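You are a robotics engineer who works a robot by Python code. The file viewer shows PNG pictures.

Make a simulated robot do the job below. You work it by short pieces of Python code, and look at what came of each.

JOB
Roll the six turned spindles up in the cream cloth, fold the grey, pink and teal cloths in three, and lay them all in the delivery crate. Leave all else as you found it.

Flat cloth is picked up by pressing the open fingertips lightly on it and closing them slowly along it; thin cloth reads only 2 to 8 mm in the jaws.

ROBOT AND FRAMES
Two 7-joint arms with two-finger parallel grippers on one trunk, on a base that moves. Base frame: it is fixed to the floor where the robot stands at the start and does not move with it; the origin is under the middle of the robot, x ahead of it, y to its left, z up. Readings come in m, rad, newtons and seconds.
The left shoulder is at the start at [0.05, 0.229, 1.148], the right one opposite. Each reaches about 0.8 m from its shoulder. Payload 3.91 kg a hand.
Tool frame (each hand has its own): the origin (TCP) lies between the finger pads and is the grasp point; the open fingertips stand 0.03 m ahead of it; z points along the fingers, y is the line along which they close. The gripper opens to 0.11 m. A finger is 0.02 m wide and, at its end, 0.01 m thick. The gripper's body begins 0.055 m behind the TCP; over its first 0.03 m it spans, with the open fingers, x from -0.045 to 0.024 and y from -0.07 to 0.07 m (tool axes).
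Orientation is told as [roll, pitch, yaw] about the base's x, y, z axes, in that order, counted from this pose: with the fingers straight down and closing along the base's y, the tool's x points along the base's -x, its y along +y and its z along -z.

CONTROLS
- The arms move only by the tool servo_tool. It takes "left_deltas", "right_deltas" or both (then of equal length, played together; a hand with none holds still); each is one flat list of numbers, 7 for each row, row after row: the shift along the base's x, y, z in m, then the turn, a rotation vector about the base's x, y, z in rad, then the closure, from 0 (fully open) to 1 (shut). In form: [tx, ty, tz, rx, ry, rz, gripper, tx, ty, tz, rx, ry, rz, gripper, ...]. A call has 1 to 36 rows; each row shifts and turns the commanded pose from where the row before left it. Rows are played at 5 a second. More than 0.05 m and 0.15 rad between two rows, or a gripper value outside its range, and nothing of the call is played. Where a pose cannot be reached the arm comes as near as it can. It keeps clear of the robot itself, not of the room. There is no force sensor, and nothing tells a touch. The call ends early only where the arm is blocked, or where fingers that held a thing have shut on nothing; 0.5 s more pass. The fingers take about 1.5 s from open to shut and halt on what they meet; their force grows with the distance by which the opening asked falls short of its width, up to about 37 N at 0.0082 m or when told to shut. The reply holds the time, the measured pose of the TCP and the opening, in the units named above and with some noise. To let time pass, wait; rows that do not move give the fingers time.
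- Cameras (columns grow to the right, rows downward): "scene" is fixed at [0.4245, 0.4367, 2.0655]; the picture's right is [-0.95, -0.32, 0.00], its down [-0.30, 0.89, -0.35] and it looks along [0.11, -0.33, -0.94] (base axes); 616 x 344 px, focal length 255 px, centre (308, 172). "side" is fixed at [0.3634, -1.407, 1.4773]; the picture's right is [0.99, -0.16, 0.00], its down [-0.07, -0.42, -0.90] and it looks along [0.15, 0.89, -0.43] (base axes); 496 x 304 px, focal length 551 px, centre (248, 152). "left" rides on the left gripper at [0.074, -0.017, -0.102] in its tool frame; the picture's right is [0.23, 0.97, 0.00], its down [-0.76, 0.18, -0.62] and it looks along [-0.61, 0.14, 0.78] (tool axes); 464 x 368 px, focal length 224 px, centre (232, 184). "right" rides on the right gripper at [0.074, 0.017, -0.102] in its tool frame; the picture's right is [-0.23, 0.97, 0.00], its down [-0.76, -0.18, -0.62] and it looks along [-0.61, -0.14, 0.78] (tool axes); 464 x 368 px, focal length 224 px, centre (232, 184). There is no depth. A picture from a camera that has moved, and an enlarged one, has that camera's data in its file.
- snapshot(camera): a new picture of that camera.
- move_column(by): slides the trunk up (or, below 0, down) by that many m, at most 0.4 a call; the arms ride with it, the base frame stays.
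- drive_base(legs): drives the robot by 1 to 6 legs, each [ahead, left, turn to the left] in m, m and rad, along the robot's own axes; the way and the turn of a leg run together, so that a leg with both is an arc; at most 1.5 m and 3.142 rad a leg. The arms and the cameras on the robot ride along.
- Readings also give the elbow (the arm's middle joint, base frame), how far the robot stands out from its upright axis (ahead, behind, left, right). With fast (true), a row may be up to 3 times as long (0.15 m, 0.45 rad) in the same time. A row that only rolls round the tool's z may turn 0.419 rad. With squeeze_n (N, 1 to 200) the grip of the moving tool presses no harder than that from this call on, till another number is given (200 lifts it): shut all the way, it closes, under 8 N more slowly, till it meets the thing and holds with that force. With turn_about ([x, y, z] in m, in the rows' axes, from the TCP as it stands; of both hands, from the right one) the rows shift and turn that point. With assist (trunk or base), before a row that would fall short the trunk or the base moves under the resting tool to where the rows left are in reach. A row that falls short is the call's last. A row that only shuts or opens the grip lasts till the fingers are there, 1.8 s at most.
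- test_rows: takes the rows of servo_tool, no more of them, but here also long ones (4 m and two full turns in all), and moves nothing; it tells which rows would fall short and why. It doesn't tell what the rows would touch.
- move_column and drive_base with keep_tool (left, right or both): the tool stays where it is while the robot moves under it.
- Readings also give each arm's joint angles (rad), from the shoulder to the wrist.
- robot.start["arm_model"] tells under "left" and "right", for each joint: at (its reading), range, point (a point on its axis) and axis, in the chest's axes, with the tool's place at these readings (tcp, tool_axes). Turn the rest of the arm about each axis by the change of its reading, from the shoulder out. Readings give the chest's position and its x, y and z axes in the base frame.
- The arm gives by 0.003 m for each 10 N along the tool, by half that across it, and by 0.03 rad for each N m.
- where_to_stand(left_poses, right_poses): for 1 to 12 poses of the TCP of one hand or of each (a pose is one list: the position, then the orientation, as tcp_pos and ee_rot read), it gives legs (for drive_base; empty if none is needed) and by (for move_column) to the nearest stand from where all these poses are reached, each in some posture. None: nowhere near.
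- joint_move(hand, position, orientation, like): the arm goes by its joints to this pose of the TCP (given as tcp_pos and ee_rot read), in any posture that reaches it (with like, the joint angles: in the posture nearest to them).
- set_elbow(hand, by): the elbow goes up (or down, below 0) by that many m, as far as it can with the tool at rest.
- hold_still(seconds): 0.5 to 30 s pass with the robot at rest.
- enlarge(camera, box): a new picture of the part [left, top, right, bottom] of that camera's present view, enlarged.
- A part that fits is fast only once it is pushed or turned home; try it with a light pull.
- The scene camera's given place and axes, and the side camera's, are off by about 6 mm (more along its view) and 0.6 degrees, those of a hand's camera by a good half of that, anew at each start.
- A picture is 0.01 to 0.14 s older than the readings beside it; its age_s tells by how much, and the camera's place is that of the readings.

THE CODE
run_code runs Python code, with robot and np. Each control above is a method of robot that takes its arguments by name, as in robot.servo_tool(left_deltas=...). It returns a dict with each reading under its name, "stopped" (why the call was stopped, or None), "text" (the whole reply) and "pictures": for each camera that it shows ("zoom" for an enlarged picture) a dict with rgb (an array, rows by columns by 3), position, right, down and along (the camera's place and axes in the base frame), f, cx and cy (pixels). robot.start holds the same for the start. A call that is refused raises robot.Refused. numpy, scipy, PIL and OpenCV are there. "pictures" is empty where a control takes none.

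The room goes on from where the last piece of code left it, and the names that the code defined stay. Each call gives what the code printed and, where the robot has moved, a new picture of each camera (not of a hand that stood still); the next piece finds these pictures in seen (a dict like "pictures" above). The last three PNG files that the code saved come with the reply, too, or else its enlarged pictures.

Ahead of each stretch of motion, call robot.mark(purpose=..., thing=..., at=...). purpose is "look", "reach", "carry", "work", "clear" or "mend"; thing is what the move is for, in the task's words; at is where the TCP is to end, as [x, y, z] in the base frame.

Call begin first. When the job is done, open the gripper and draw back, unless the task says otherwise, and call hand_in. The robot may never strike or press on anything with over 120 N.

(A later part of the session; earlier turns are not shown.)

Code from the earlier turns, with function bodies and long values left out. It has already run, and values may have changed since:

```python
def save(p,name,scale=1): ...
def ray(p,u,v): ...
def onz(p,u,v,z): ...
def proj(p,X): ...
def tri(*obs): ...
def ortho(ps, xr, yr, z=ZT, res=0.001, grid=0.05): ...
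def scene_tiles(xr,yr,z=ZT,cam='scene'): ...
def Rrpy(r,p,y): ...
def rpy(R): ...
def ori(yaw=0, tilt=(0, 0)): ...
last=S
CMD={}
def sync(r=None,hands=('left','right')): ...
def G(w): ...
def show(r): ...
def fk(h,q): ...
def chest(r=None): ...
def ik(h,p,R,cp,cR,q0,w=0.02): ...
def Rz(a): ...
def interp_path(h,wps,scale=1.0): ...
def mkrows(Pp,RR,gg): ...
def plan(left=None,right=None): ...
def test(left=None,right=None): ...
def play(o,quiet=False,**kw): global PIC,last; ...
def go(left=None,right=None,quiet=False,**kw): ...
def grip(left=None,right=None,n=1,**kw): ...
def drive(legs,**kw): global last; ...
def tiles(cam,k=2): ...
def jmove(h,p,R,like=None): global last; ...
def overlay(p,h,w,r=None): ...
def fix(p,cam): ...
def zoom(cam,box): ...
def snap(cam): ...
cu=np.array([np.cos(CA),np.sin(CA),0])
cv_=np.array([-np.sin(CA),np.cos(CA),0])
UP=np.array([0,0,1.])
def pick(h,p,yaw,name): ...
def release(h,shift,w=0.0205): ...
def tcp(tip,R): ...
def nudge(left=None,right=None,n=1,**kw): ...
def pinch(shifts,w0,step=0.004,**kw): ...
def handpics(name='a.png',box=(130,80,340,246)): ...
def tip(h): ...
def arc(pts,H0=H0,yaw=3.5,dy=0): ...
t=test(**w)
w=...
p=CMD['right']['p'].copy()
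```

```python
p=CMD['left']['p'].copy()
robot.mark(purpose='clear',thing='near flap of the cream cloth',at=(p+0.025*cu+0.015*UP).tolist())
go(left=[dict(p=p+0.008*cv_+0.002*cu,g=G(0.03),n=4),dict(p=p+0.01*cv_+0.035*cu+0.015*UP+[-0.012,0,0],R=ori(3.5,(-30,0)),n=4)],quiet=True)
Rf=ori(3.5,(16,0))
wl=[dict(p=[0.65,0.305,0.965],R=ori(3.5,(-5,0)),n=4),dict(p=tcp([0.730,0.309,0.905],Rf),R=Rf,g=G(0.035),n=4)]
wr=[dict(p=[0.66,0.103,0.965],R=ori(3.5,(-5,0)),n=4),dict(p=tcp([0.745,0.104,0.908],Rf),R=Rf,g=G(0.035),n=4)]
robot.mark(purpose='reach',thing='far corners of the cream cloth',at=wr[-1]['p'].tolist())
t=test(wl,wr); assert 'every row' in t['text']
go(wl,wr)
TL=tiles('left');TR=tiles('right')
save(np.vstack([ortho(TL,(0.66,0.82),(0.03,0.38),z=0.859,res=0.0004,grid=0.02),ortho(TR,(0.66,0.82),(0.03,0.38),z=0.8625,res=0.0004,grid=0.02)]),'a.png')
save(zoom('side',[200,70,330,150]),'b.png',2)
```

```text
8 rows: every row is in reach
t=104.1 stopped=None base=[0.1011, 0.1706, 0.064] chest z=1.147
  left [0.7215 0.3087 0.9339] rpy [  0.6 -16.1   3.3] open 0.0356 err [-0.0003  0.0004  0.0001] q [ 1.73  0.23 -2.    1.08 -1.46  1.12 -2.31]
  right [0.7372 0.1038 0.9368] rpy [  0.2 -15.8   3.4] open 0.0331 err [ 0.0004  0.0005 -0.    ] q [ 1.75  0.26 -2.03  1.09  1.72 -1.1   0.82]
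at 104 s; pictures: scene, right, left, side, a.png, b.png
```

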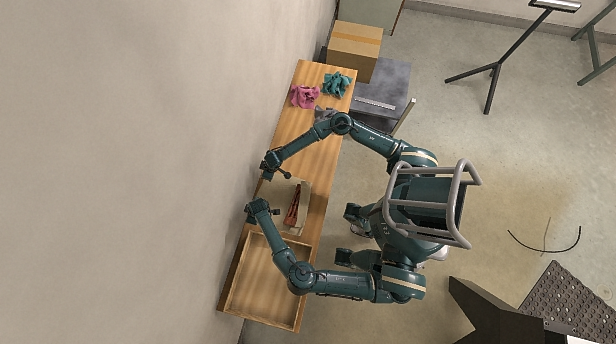

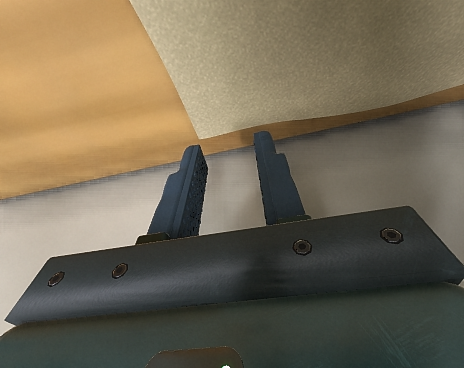

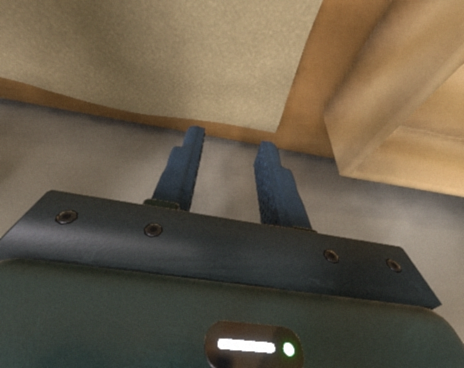

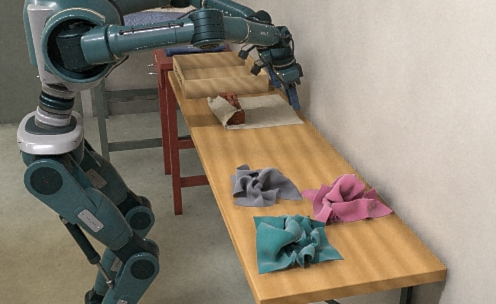

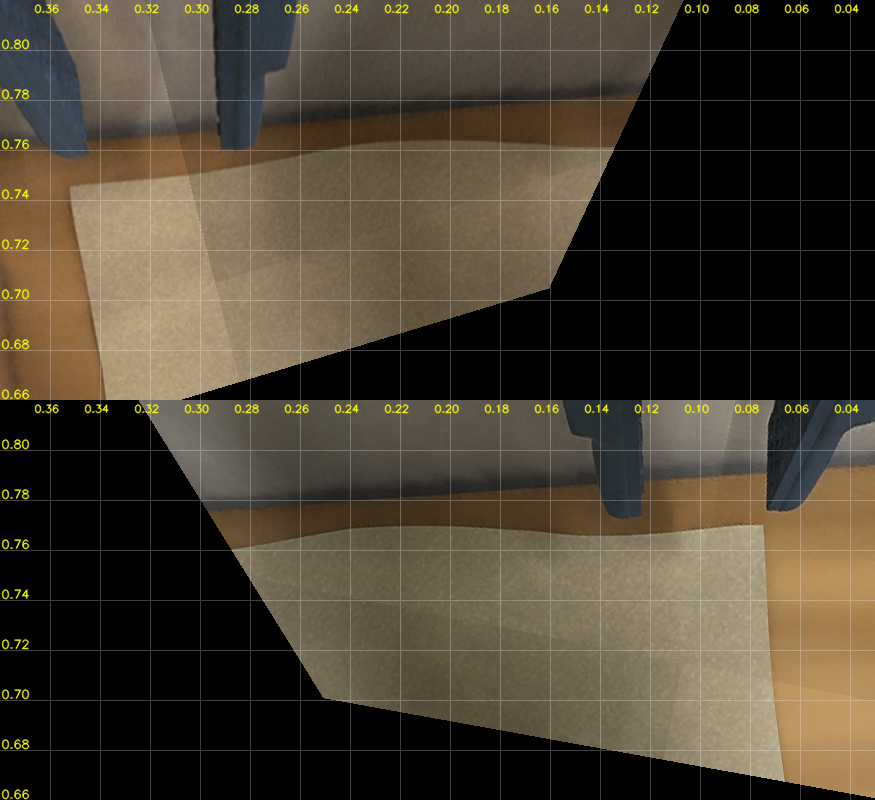

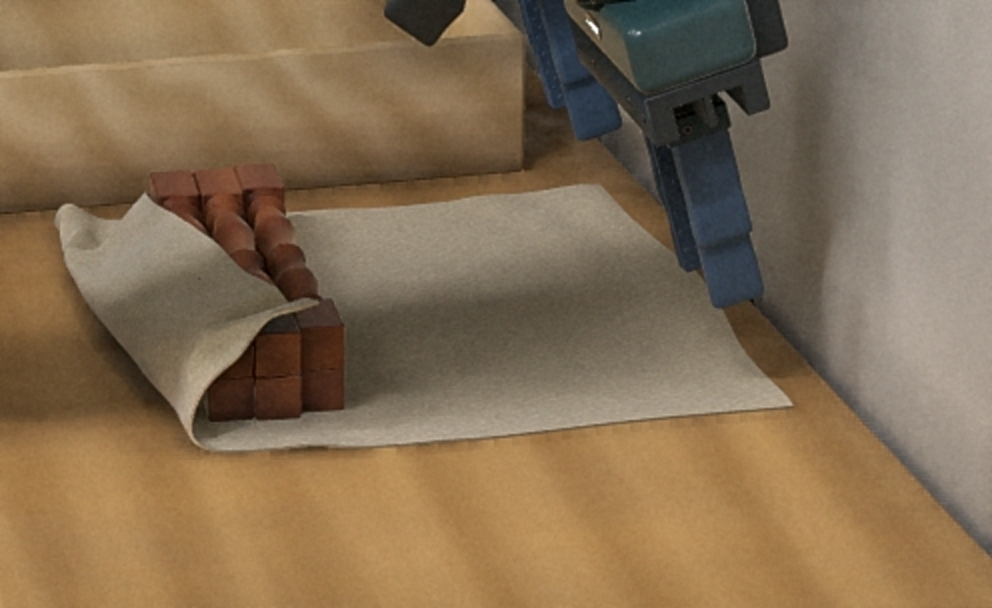

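```python
show(last)
TS=scene_tiles((0.42,0.78),(0.03,0.36))
save(ortho(TS,(0.42,0.66),(0.02,0.38),z=0.88,res=0.0004,grid=0.02),'a.png')
save(zoom('side',[195,82,265,132]),'b.png',2)
```

```text
t=104.1 stopped=None base=[0.1011, 0.1706, 0.064] chest z=1.147
  left [0.7215 0.3087 0.9339] rpy [  0.6 -16.1   3.3] open 0.0356 err [-0.0003  0.0004  0.0001] q [ 1.73  0.23 -2.    1.08 -1.46  1.12 -2.31]
  right [0.7372 0.1038 0.9368] rpy [  0.2 -15.8   3.4] open 0.0331 err [ 0.0004  0.0005 -0.    ] q [ 1.75  0.26 -2.03  1.09  1.72 -1.1   0.82]
at 104 s; pictures: a.png, b.png
```

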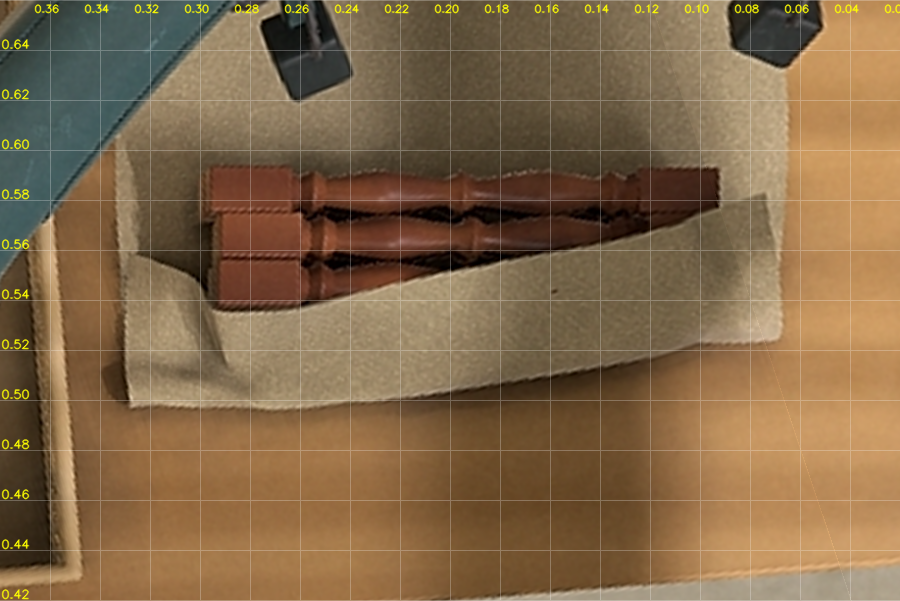

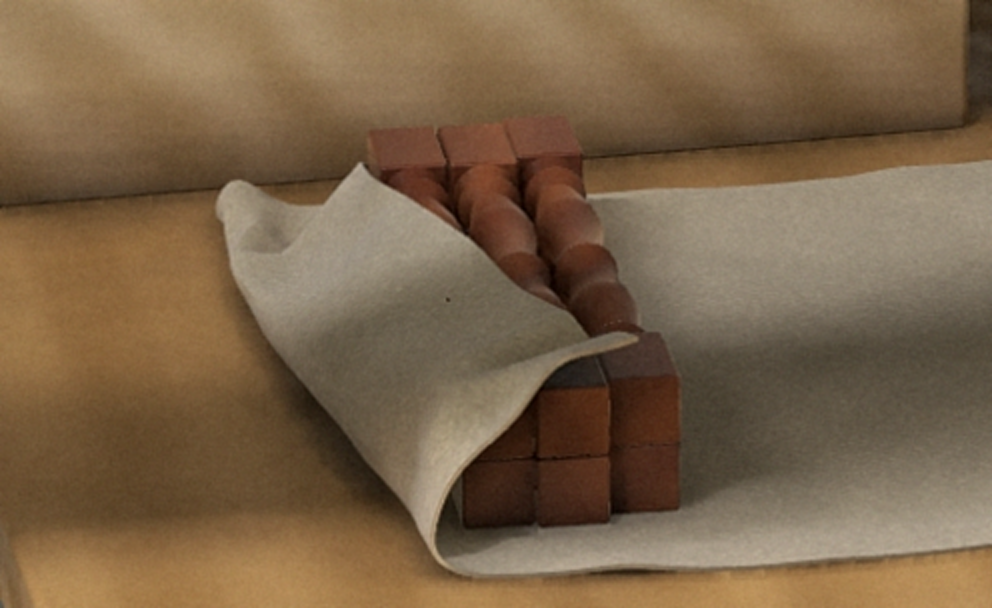

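```python
Rv=ori(0)
robot.mark(purpose='mend',thing='near flap of the cream cloth, slid back at the left',at=[0.523,0.248,0.896])
wl=[dict(p=[0.64,0.29,0.975],R=ori(2,(6,0)),n=3),dict(p=[0.49,0.25,0.965],R=Rv,g=G(0.062),n=5),dict(p=[0.474,0.248,0.897],n=4),dict(p=[0.523,0.248,0.897],n=6)]
t=test(wl); assert 'every row' in t['text']
go(wl)
save(zoom('side',[195,82,265,132]),'b.png',2)
save(zoom('left',[60,20,400,290]),'a.png',2)
```

```text
18 rows: every row is in reach
t=108.1 stopped=None base=[0.1011, 0.1706, 0.064] chest z=1.148
  left [0.5231 0.2485 0.8975] rpy [0.1 0.1 0.1] open 0.0616 err [0.0001 0.0005 0.0005] q [ 1.8   0.33 -2.04  1.75 -1.41  1.15 -1.88]
  right [0.7371 0.1036 0.937 ] rpy [  0.2 -15.8   3.4] open 0.0331 err [0.0003 0.0003 0.0002] q [ 1.75  0.26 -2.03  1.09  1.72 -1.1   0.82]
at 108 s; pictures: scene, left, side, b.png, a.png
```

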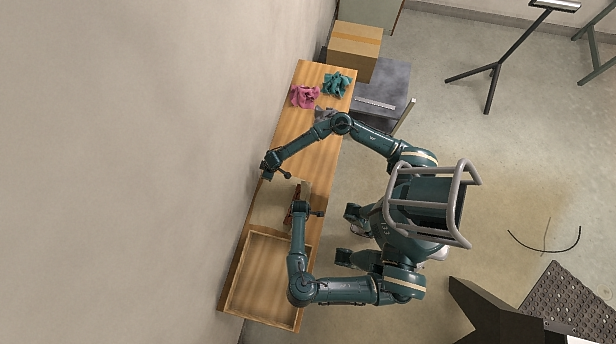

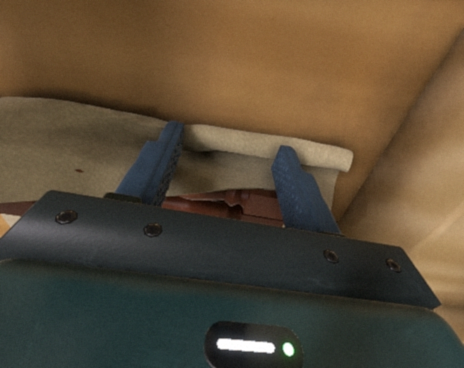

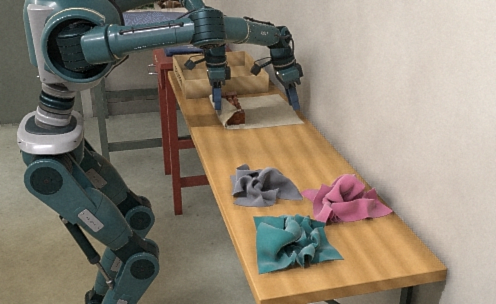

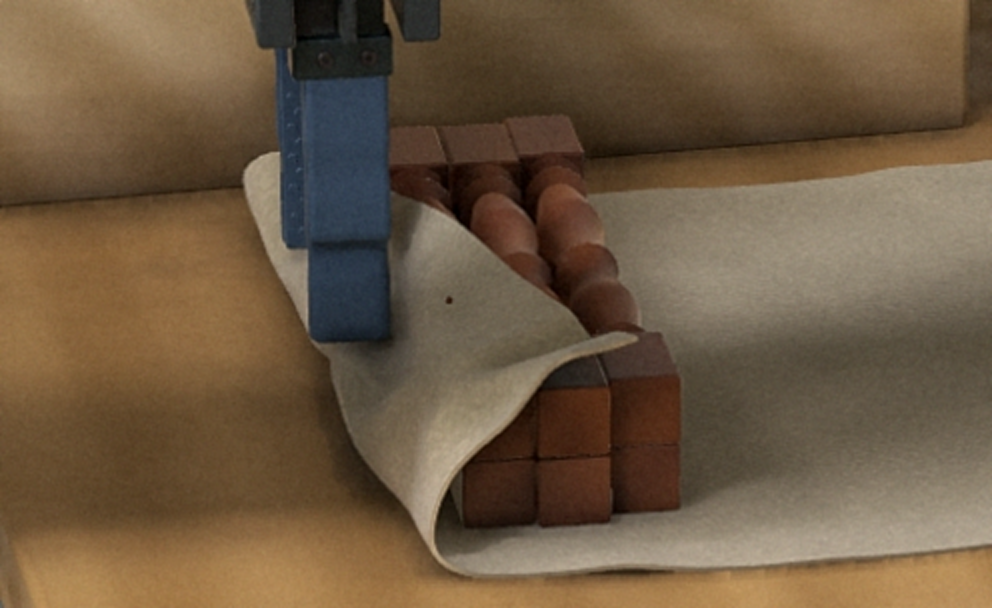

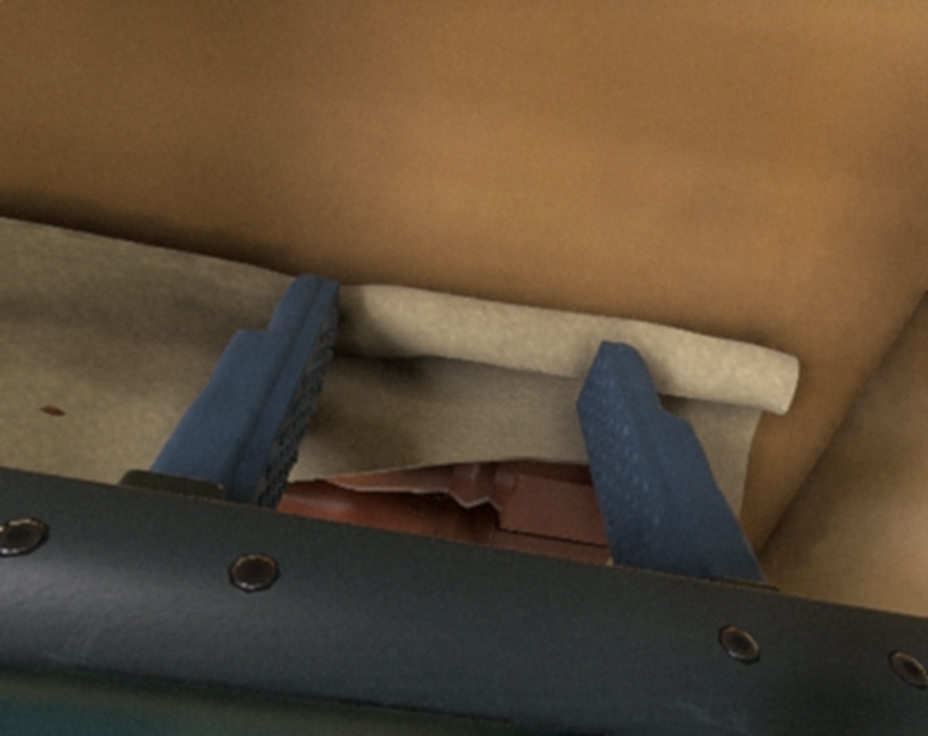

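```python
TL=tiles('left')
save(ortho(TL,(0.48,0.60),(0.18,0.36),z=0.896,res=0.0002,grid=0.01),'a.png')
TS=scene_tiles((0.42,0.78),(0.03,0.36))
save(ortho(TS,(0.42,0.66),(0.02,0.38),z=0.88,res=0.0004,grid=0.02),'b.png')
```

```text
at 108 s; pictures: a.png, b.png
```

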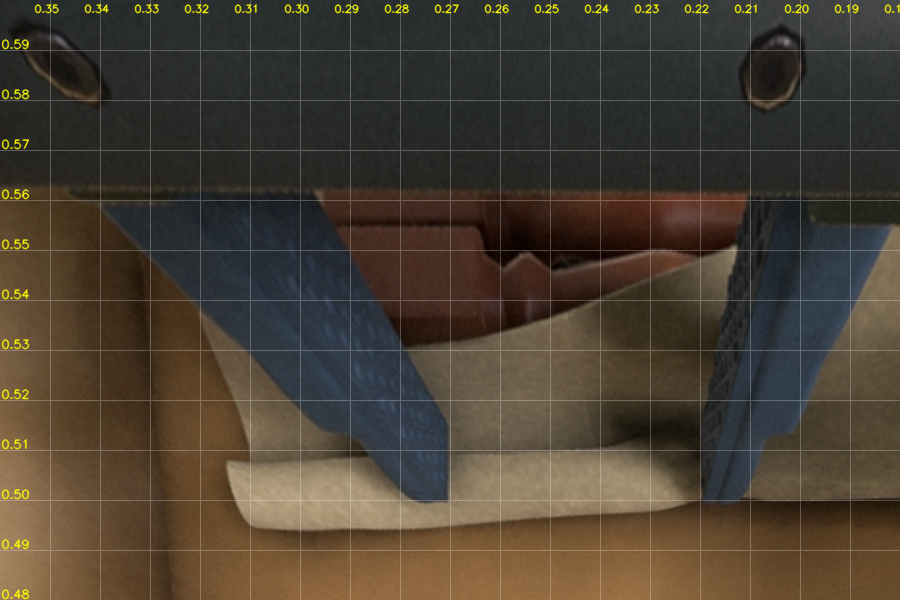

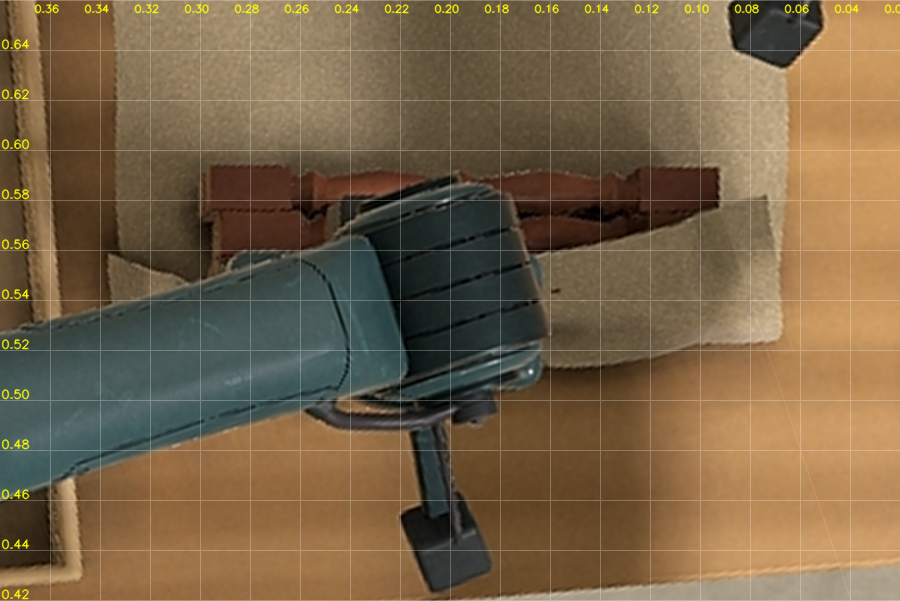

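```python
go(left=[dict(p=[0.5255,0.248,0.900],n=2),dict(p=[0.5275,0.248,0.929],n=6)])
save(zoom('side',[195,82,265,132]),'b.png',2)
save(zoom('left',[60,20,400,290]),'a.png',2)
```

```text
t=110.0 stopped=None base=[0.1011, 0.1706, 0.064] chest z=1.148
  left [0.527  0.2487 0.9292] rpy [0.1 0.1 0.2] open 0.0616 err [-0.0005  0.0007  0.0002] q [ 1.85  0.34 -2.    1.74 -1.36  1.21 -1.9 ]
  right [0.7371 0.1037 0.937 ] rpy [  0.2 -15.8   3.4] open 0.0331 err [0.0003 0.0004 0.0002] q [ 1.75  0.26 -2.03  1.09  1.72 -1.1   0.82]
at 110 s; pictures: scene, left, side, b.png, a.png
```

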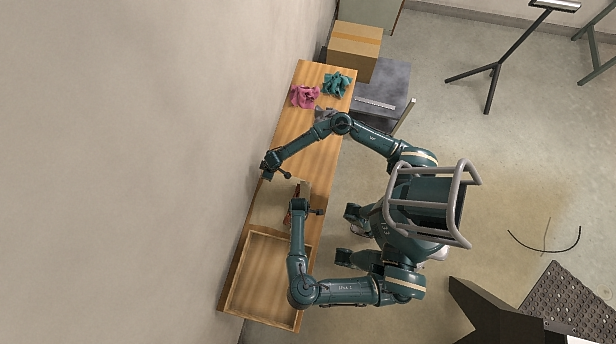

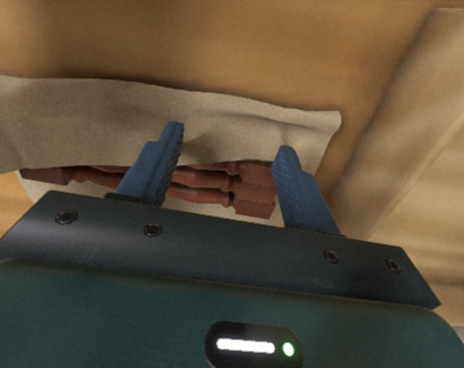

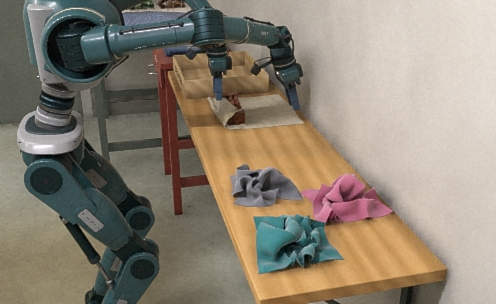

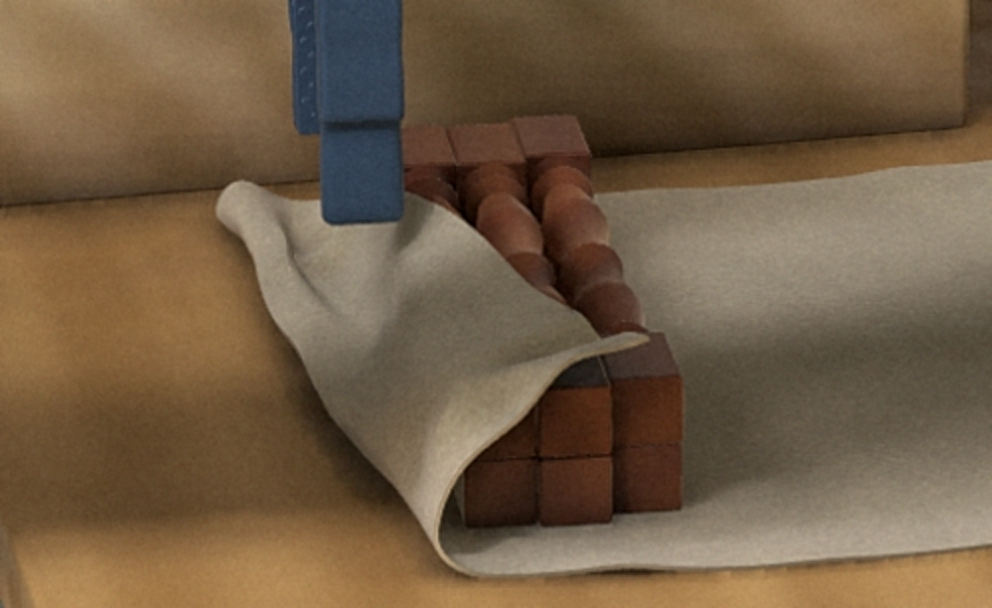

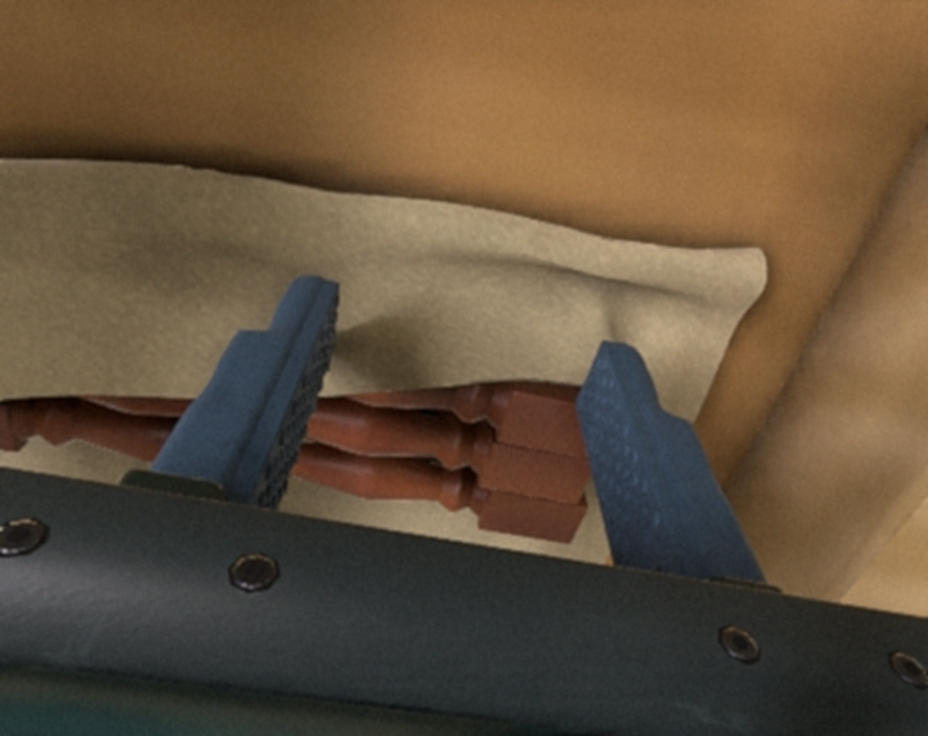

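```python
robot.mark(purpose='mend',thing='left corner of the cream cloth',at=[0.548,0.314,0.894])
wl=[dict(p=[0.530,0.255,0.95],R=ori(15),n=3),dict(p=[0.548,0.312,0.945],R=ori(90),g=G(0.04),n=10)]
t=test(wl); assert 'every row' in t['text']
go(wl)
TL=tiles('left')
save(ortho(TL,(0.48,0.62),(0.22,0.38),z=0.866,res=0.0002,grid=0.01),'a.png')
save(zoom('side',[195,82,265,132]),'b.png',2)
TS=scene_tiles((0.42,0.78),(0.03,0.36))
save(ortho(TS,(0.42,0.66),(0.02,0.38),z=0.866,res=0.0004,grid=0.02),'c.png')
```

```text
15 rows: every row is in reach
t=113.4 stopped=None base=[0.1011, 0.1706, 0.064] chest z=1.148
  left [0.5486 0.3124 0.9448] rpy [ 0.1  0.  90. ] open 0.0396 err [ 0.0006  0.0004 -0.0002] q [ 1.99  0.45 -2.16  1.74 -1.23  1.14 -0.54]
  right [0.7371 0.1036 0.937 ] rpy [  0.2 -15.8   3.4] open 0.0331 err [0.0003 0.0003 0.0002] q [ 1.75  0.26 -2.03  1.09  1.72 -1.1   0.82]
at 113 s; pictures: scene, left, side, a.png, b.png, c.png
```

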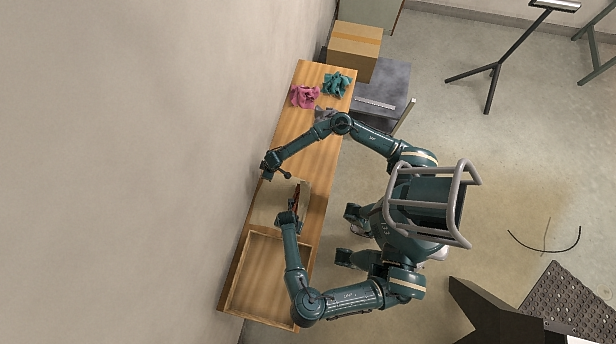

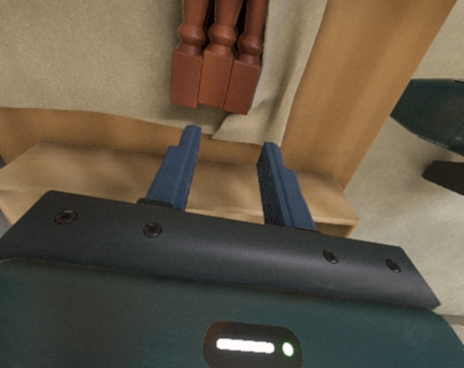

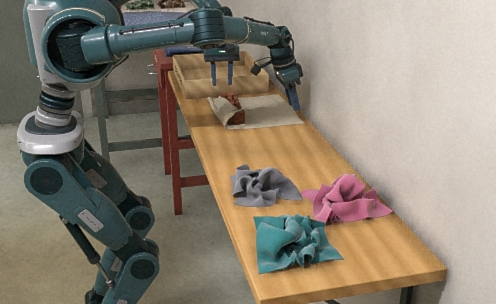

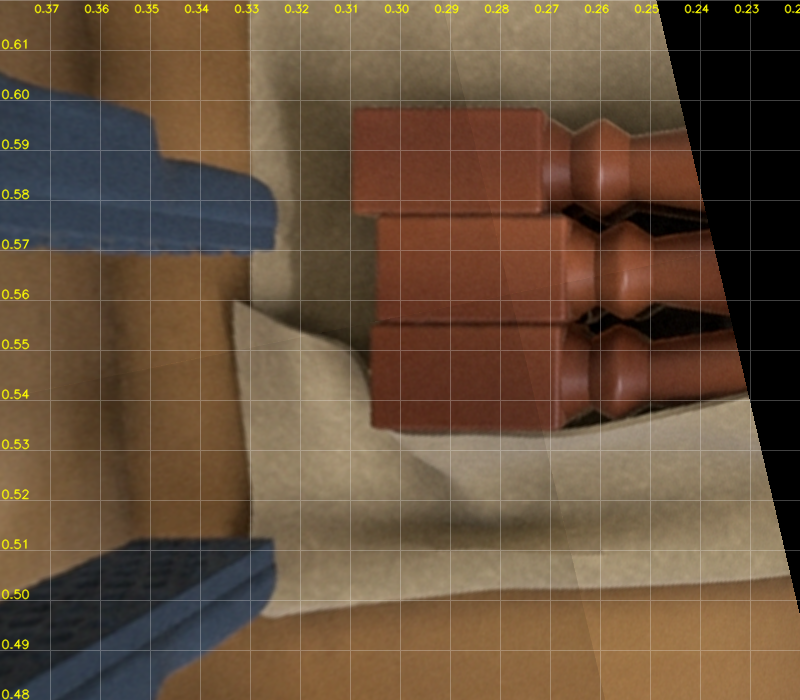

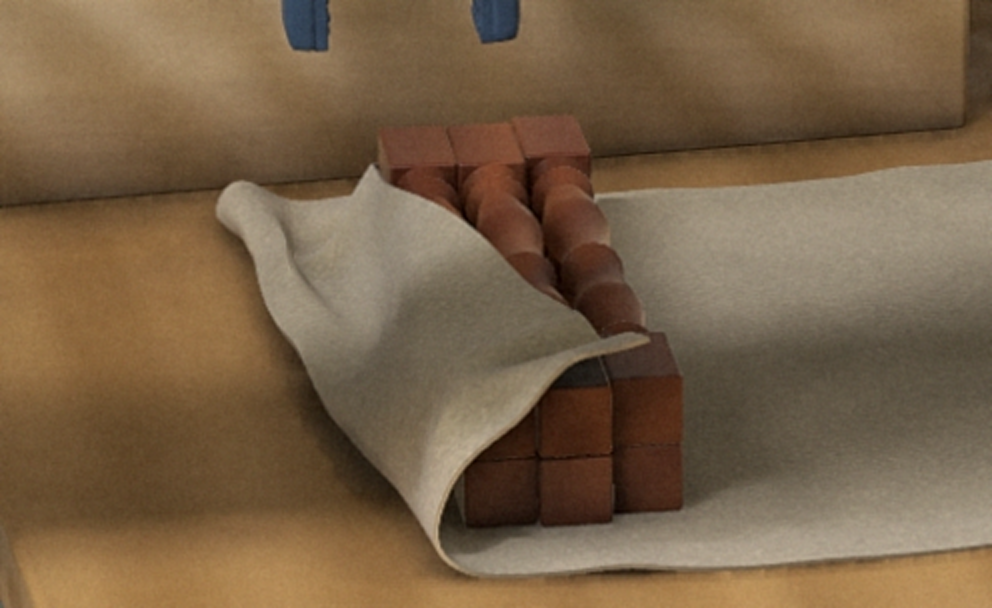

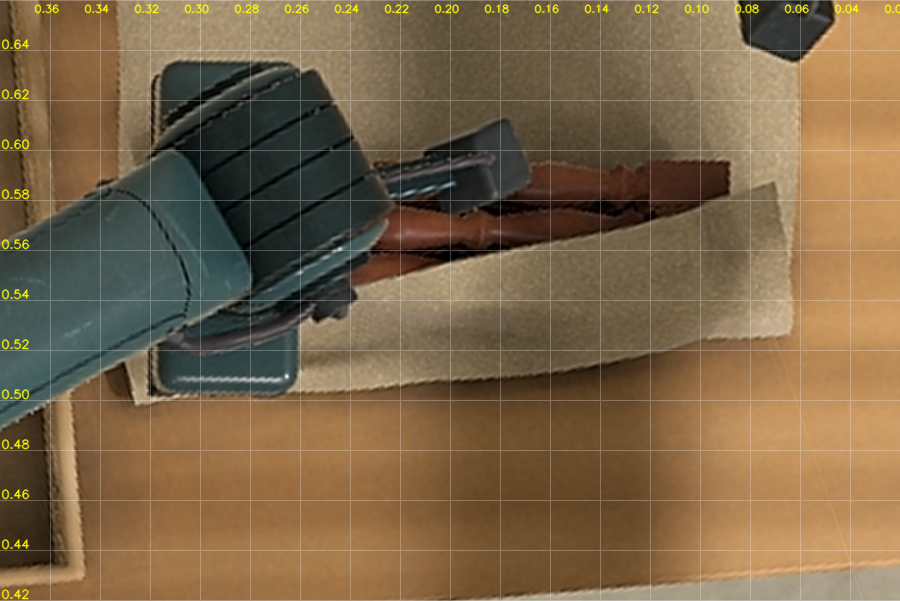

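```python
go(left=[dict(p=[0.549,0.315,0.8922],g=G(0.034),n=5)])
save(zoom('left',[140,70,330,220]),'a.png',2)
```

```text
t=115.2 stopped=None base=[0.1011, 0.1706, 0.064] chest z=1.148
  left [0.5489 0.3152 0.8917] rpy [ 0.1 -0.1 90.1] open 0.0335 err [-0.0001  0.0002 -0.0005] q [ 1.89  0.43 -2.21  1.72 -1.32  1.05 -0.51]
  right [0.7371 0.1037 0.937 ] rpy [  0.2 -15.8   3.4] open 0.0331 err [0.0003 0.0004 0.0002] q [ 1.75  0.26 -2.03  1.09  1.72 -1.1   0.82]
at 115 s; pictures: scene, left, side, a.png
```

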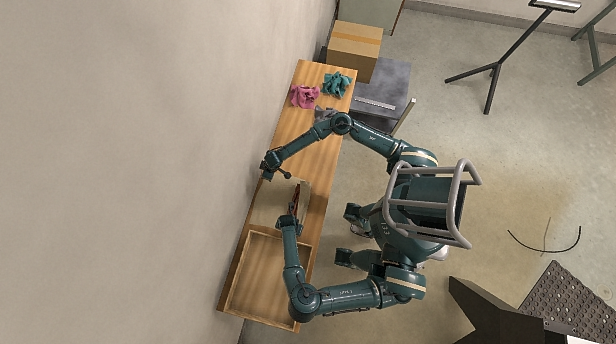

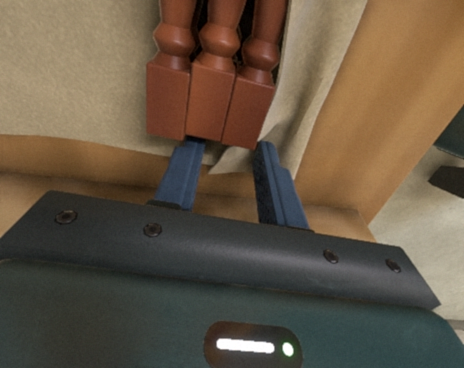

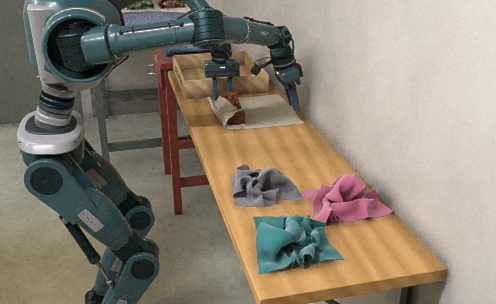

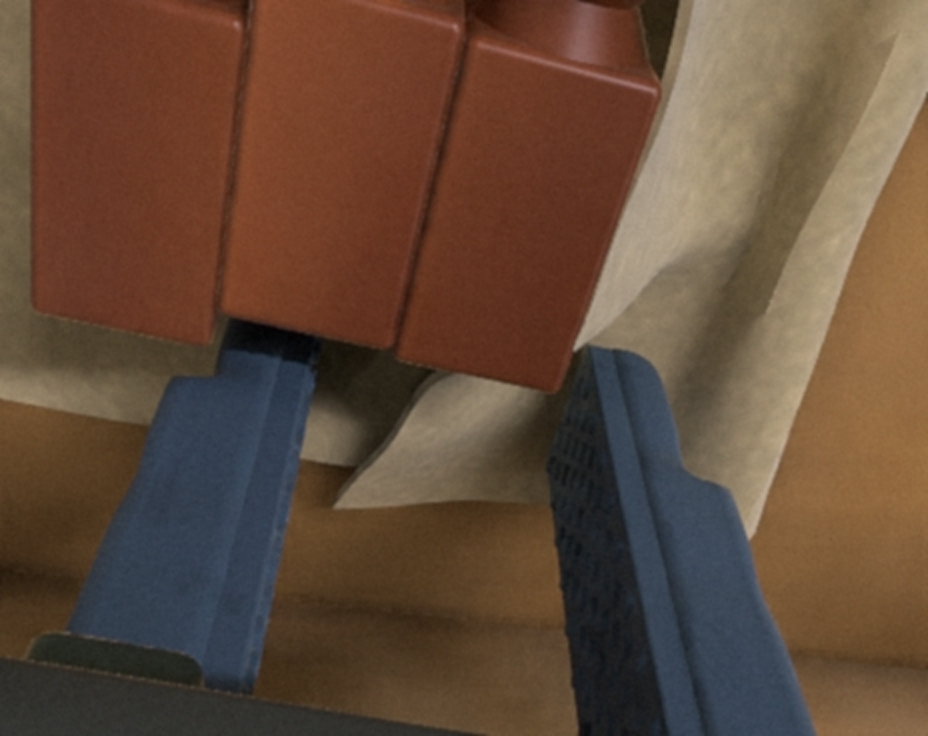

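```python
r=pinch({'left':[-0.014,0,0]},0.034)
save(zoom('left',[140,70,330,220]),'a.png',2)
```

```text
t=117.5 stopped=None base=[0.1011, 0.1706, 0.064] chest z=1.148
  left [0.5347 0.3148 0.8917] rpy [ 0.1  0.  90.2] open 0.0018 err [-0.0003 -0.0002 -0.0005] q [ 1.91  0.44 -2.22  1.78 -1.34  1.04 -0.46]
  right [0.7371 0.1037 0.937 ] rpy [  0.2 -15.8   3.4] open 0.0331 err [0.0003 0.0004 0.0002] q [ 1.75  0.26 -2.03  1.09  1.72 -1.1   0.82]
at 118 s; pictures: scene, left, side, a.png
```

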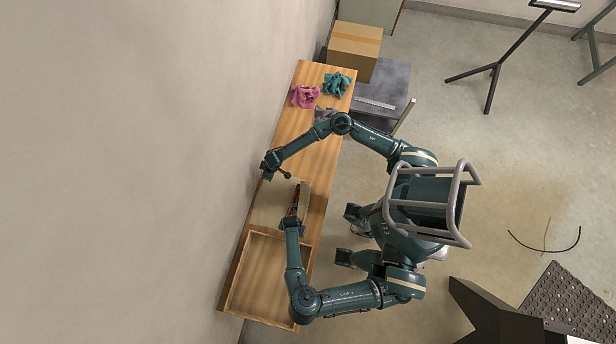

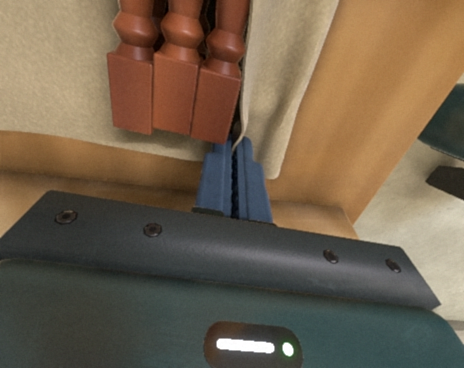

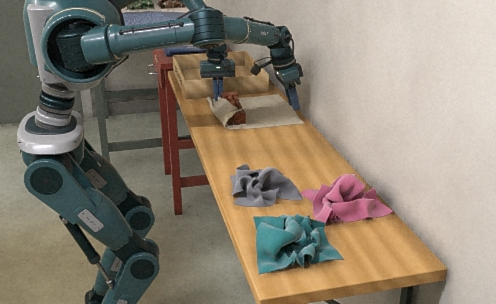

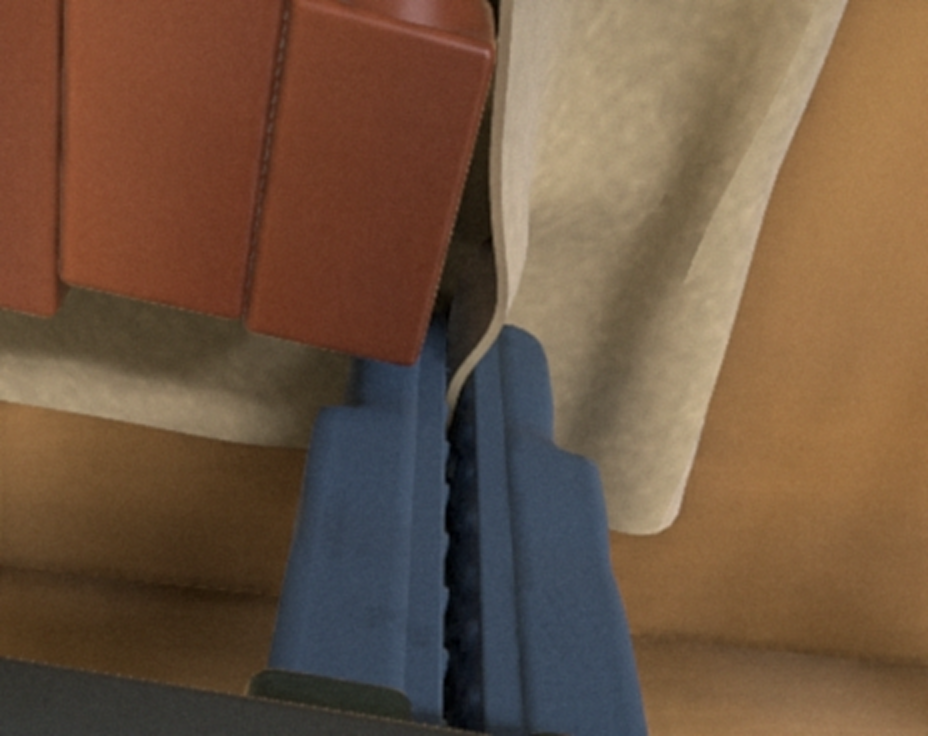

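```python
Ra=ori(90,(-12,0)); Rb=ori(90,(-30,0))
wl=[dict(p=tcp([0.528,0.314,0.895],ori(90)),n=3),dict(p=tcp([0.536,0.312,0.924],Ra),R=Ra,n=3),dict(p=tcp([0.556,0.311,0.918],ori(90,(-22,0))),R=ori(90,(-22,0)),n=3),dict(p=tcp([0.570,0.311,0.905],Rb),R=Rb,n=3)]
t=test(wl); assert 'every row' in t['text']
robot.mark(purpose='mend',thing='left corner of the cream cloth over the spindles',at=wl[-1]['p'].tolist())
go(wl)
save(zoom('left',[100,20,380,240]),'a.png',2); save(zoom('side',[195,82,265,132]),'b.png',2)
```

```text
12 rows: every row is in reach
t=120.4 stopped=None base=[0.1011, 0.1706, 0.064] chest z=1.147
  left [0.5845 0.313  0.9307] rpy [30.   2.4 90.9] open 0.0018 err [-0.0005  0.0008 -0.0003] q [ 1.71  0.22 -2.07  1.01 -0.86  1.66 -0.98]
  right [0.7371 0.1037 0.9371] rpy [  0.2 -15.8   3.4] open 0.0331 err [0.0003 0.0004 0.0003] q [ 1.75  0.26 -2.03  1.09  1.72 -1.1   0.82]
at 120 s; pictures: scene, left, side, a.png, b.png
```

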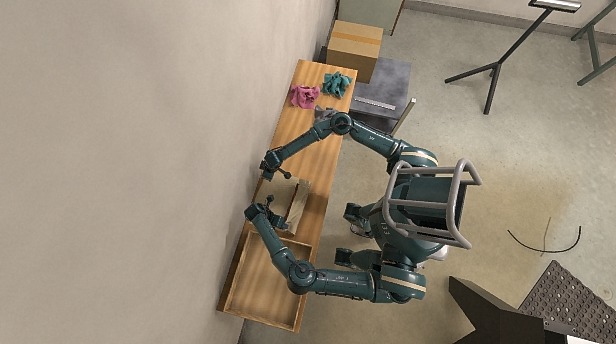

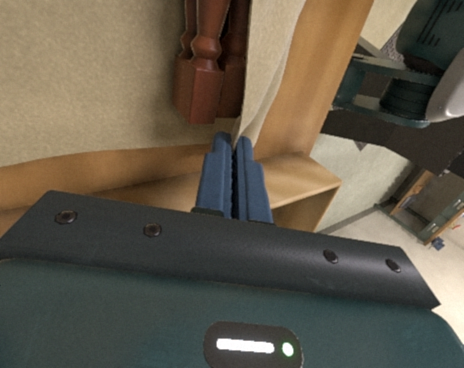

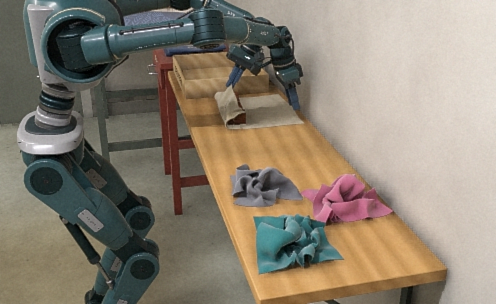

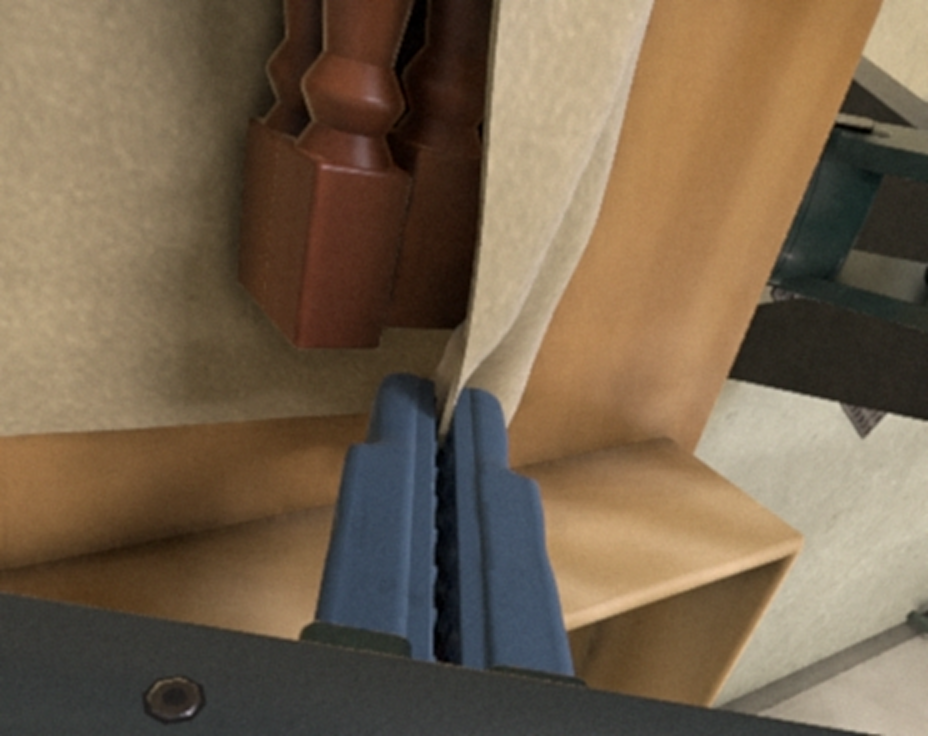

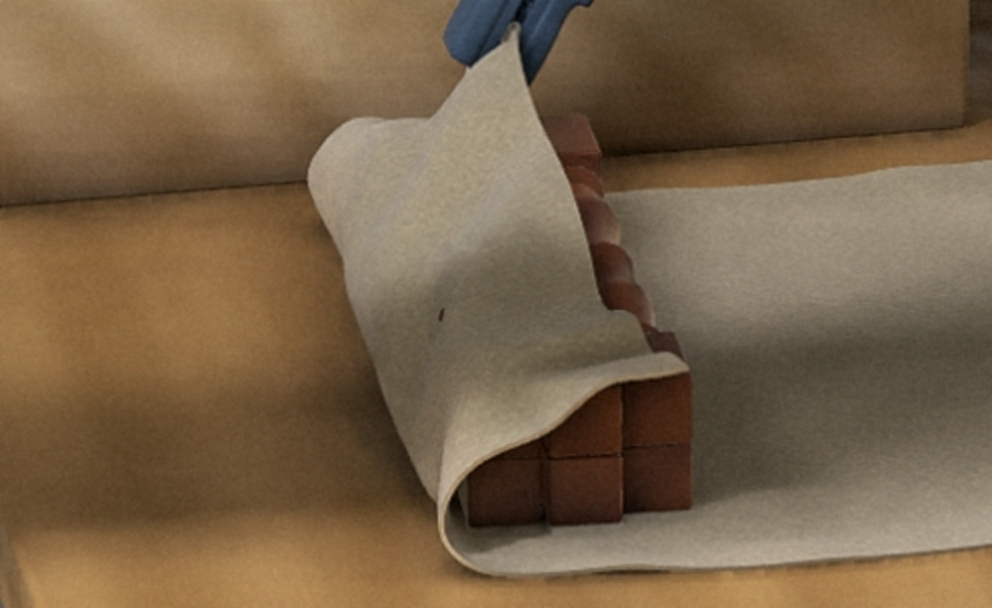

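```python
Rc=ori(90,(-38,0))
wl=[dict(p=tcp([0.577,0.312,0.897],Rc),R=Rc,n=3)]
t=test(wl); assert 'every row' in t['text']
go(wl,quiet=True)
robot.mark(purpose='clear',thing='left corner of the cream cloth',at=tcp([0.615,0.315,0.915],ori(90,(-20,0))).tolist())
wl=[dict(p=tcp([0.580,0.312,0.896],Rc),g=G(0.018),n=3),dict(p=tcp([0.615,0.315,0.915],ori(90,(-20,0))),R=ori(90,(-20,0)),n=5)]
t=test(wl); assert 'every row' in t['text']
go(wl)
save(zoom('left',[100,20,380,240]),'a.png',2); save(zoom('side',[195,82,265,132]),'b.png',2)
```

```text
3 rows: every row is in reach
8 rows: every row is in reach
t=124.2 stopped=None base=[0.1011, 0.1706, 0.064] chest z=1.149
  left [0.6252 0.316  0.9432] rpy [19.9  1.5 90.6] open 0.018 err [-0.      0.0002  0.    ] q [ 1.75  0.19 -2.1   0.94 -0.92  1.58 -1.02]
  right [0.7371 0.1036 0.9369] rpy [  0.2 -15.8   3.4] open 0.0331 err [0.0003 0.0003 0.0001] q [ 1.75  0.26 -2.03  1.09  1.72 -1.1   0.82]
at 124 s; pictures: scene, left, side, a.png, b.png
```

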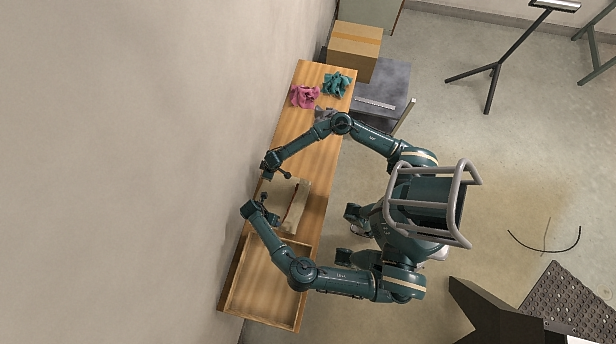

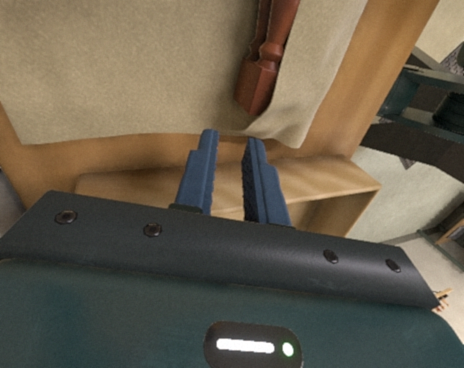

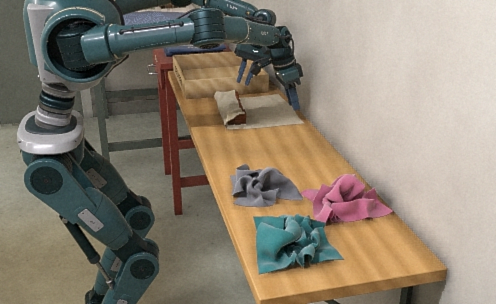

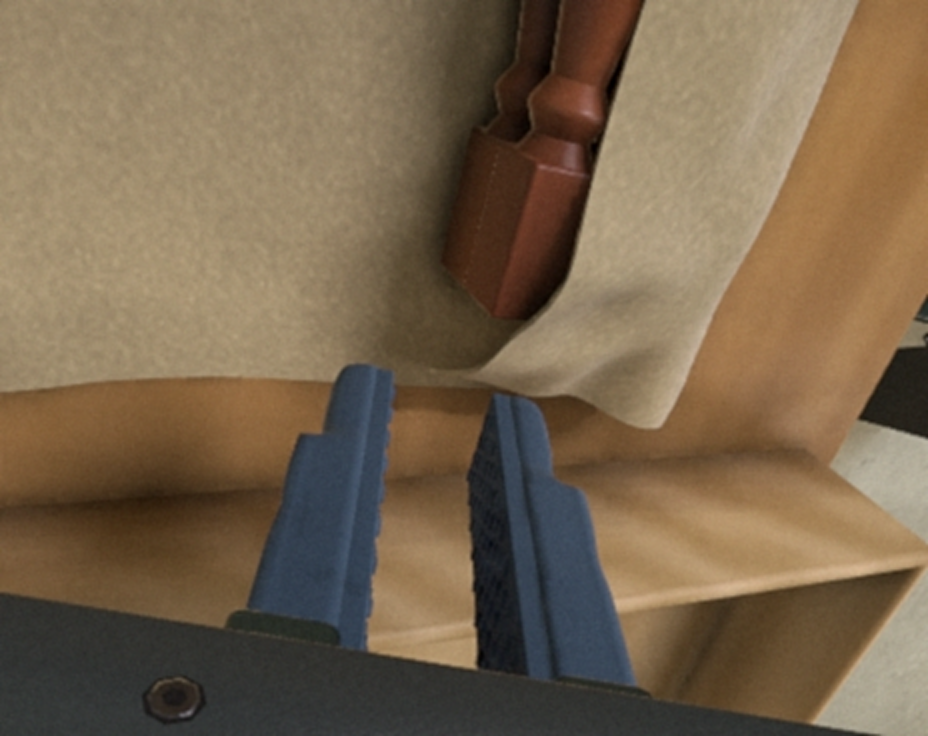

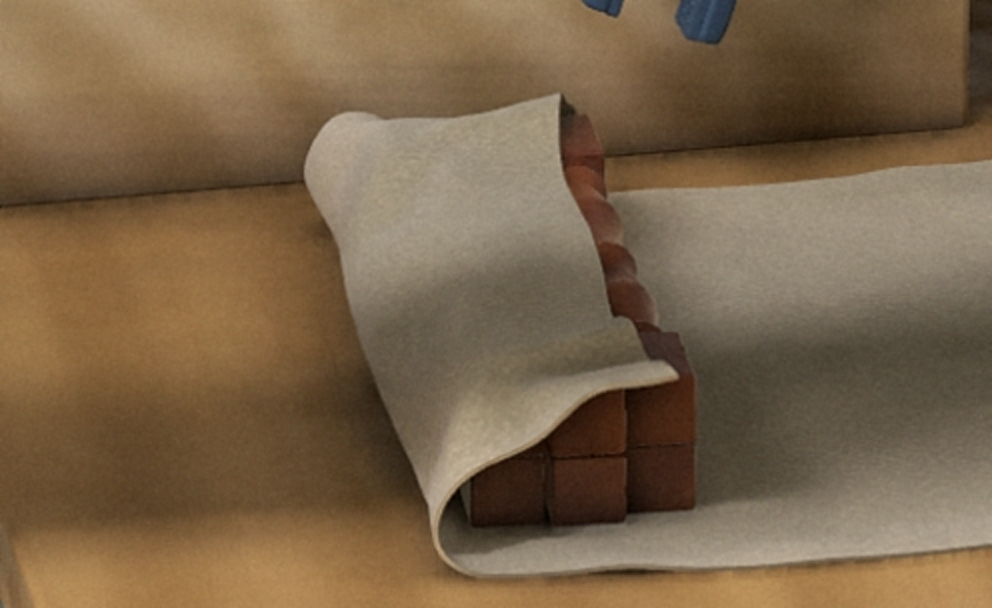

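```python
zw=zoom('scene',[200,298,282,344]); save(zw,'a.png')
zw2=zoom('scene',[295,0,377,60]); save(zw2,'b.png')
TS=scene_tiles((0.42,0.78),(0.03,0.36))
save(ortho(TS,(0.48,0.80),(0.02,0.38),z=0.86,res=0.0004,grid=0.02),'c.png')
```

```text
at 124 s; pictures: a.png, b.png, c.png
```

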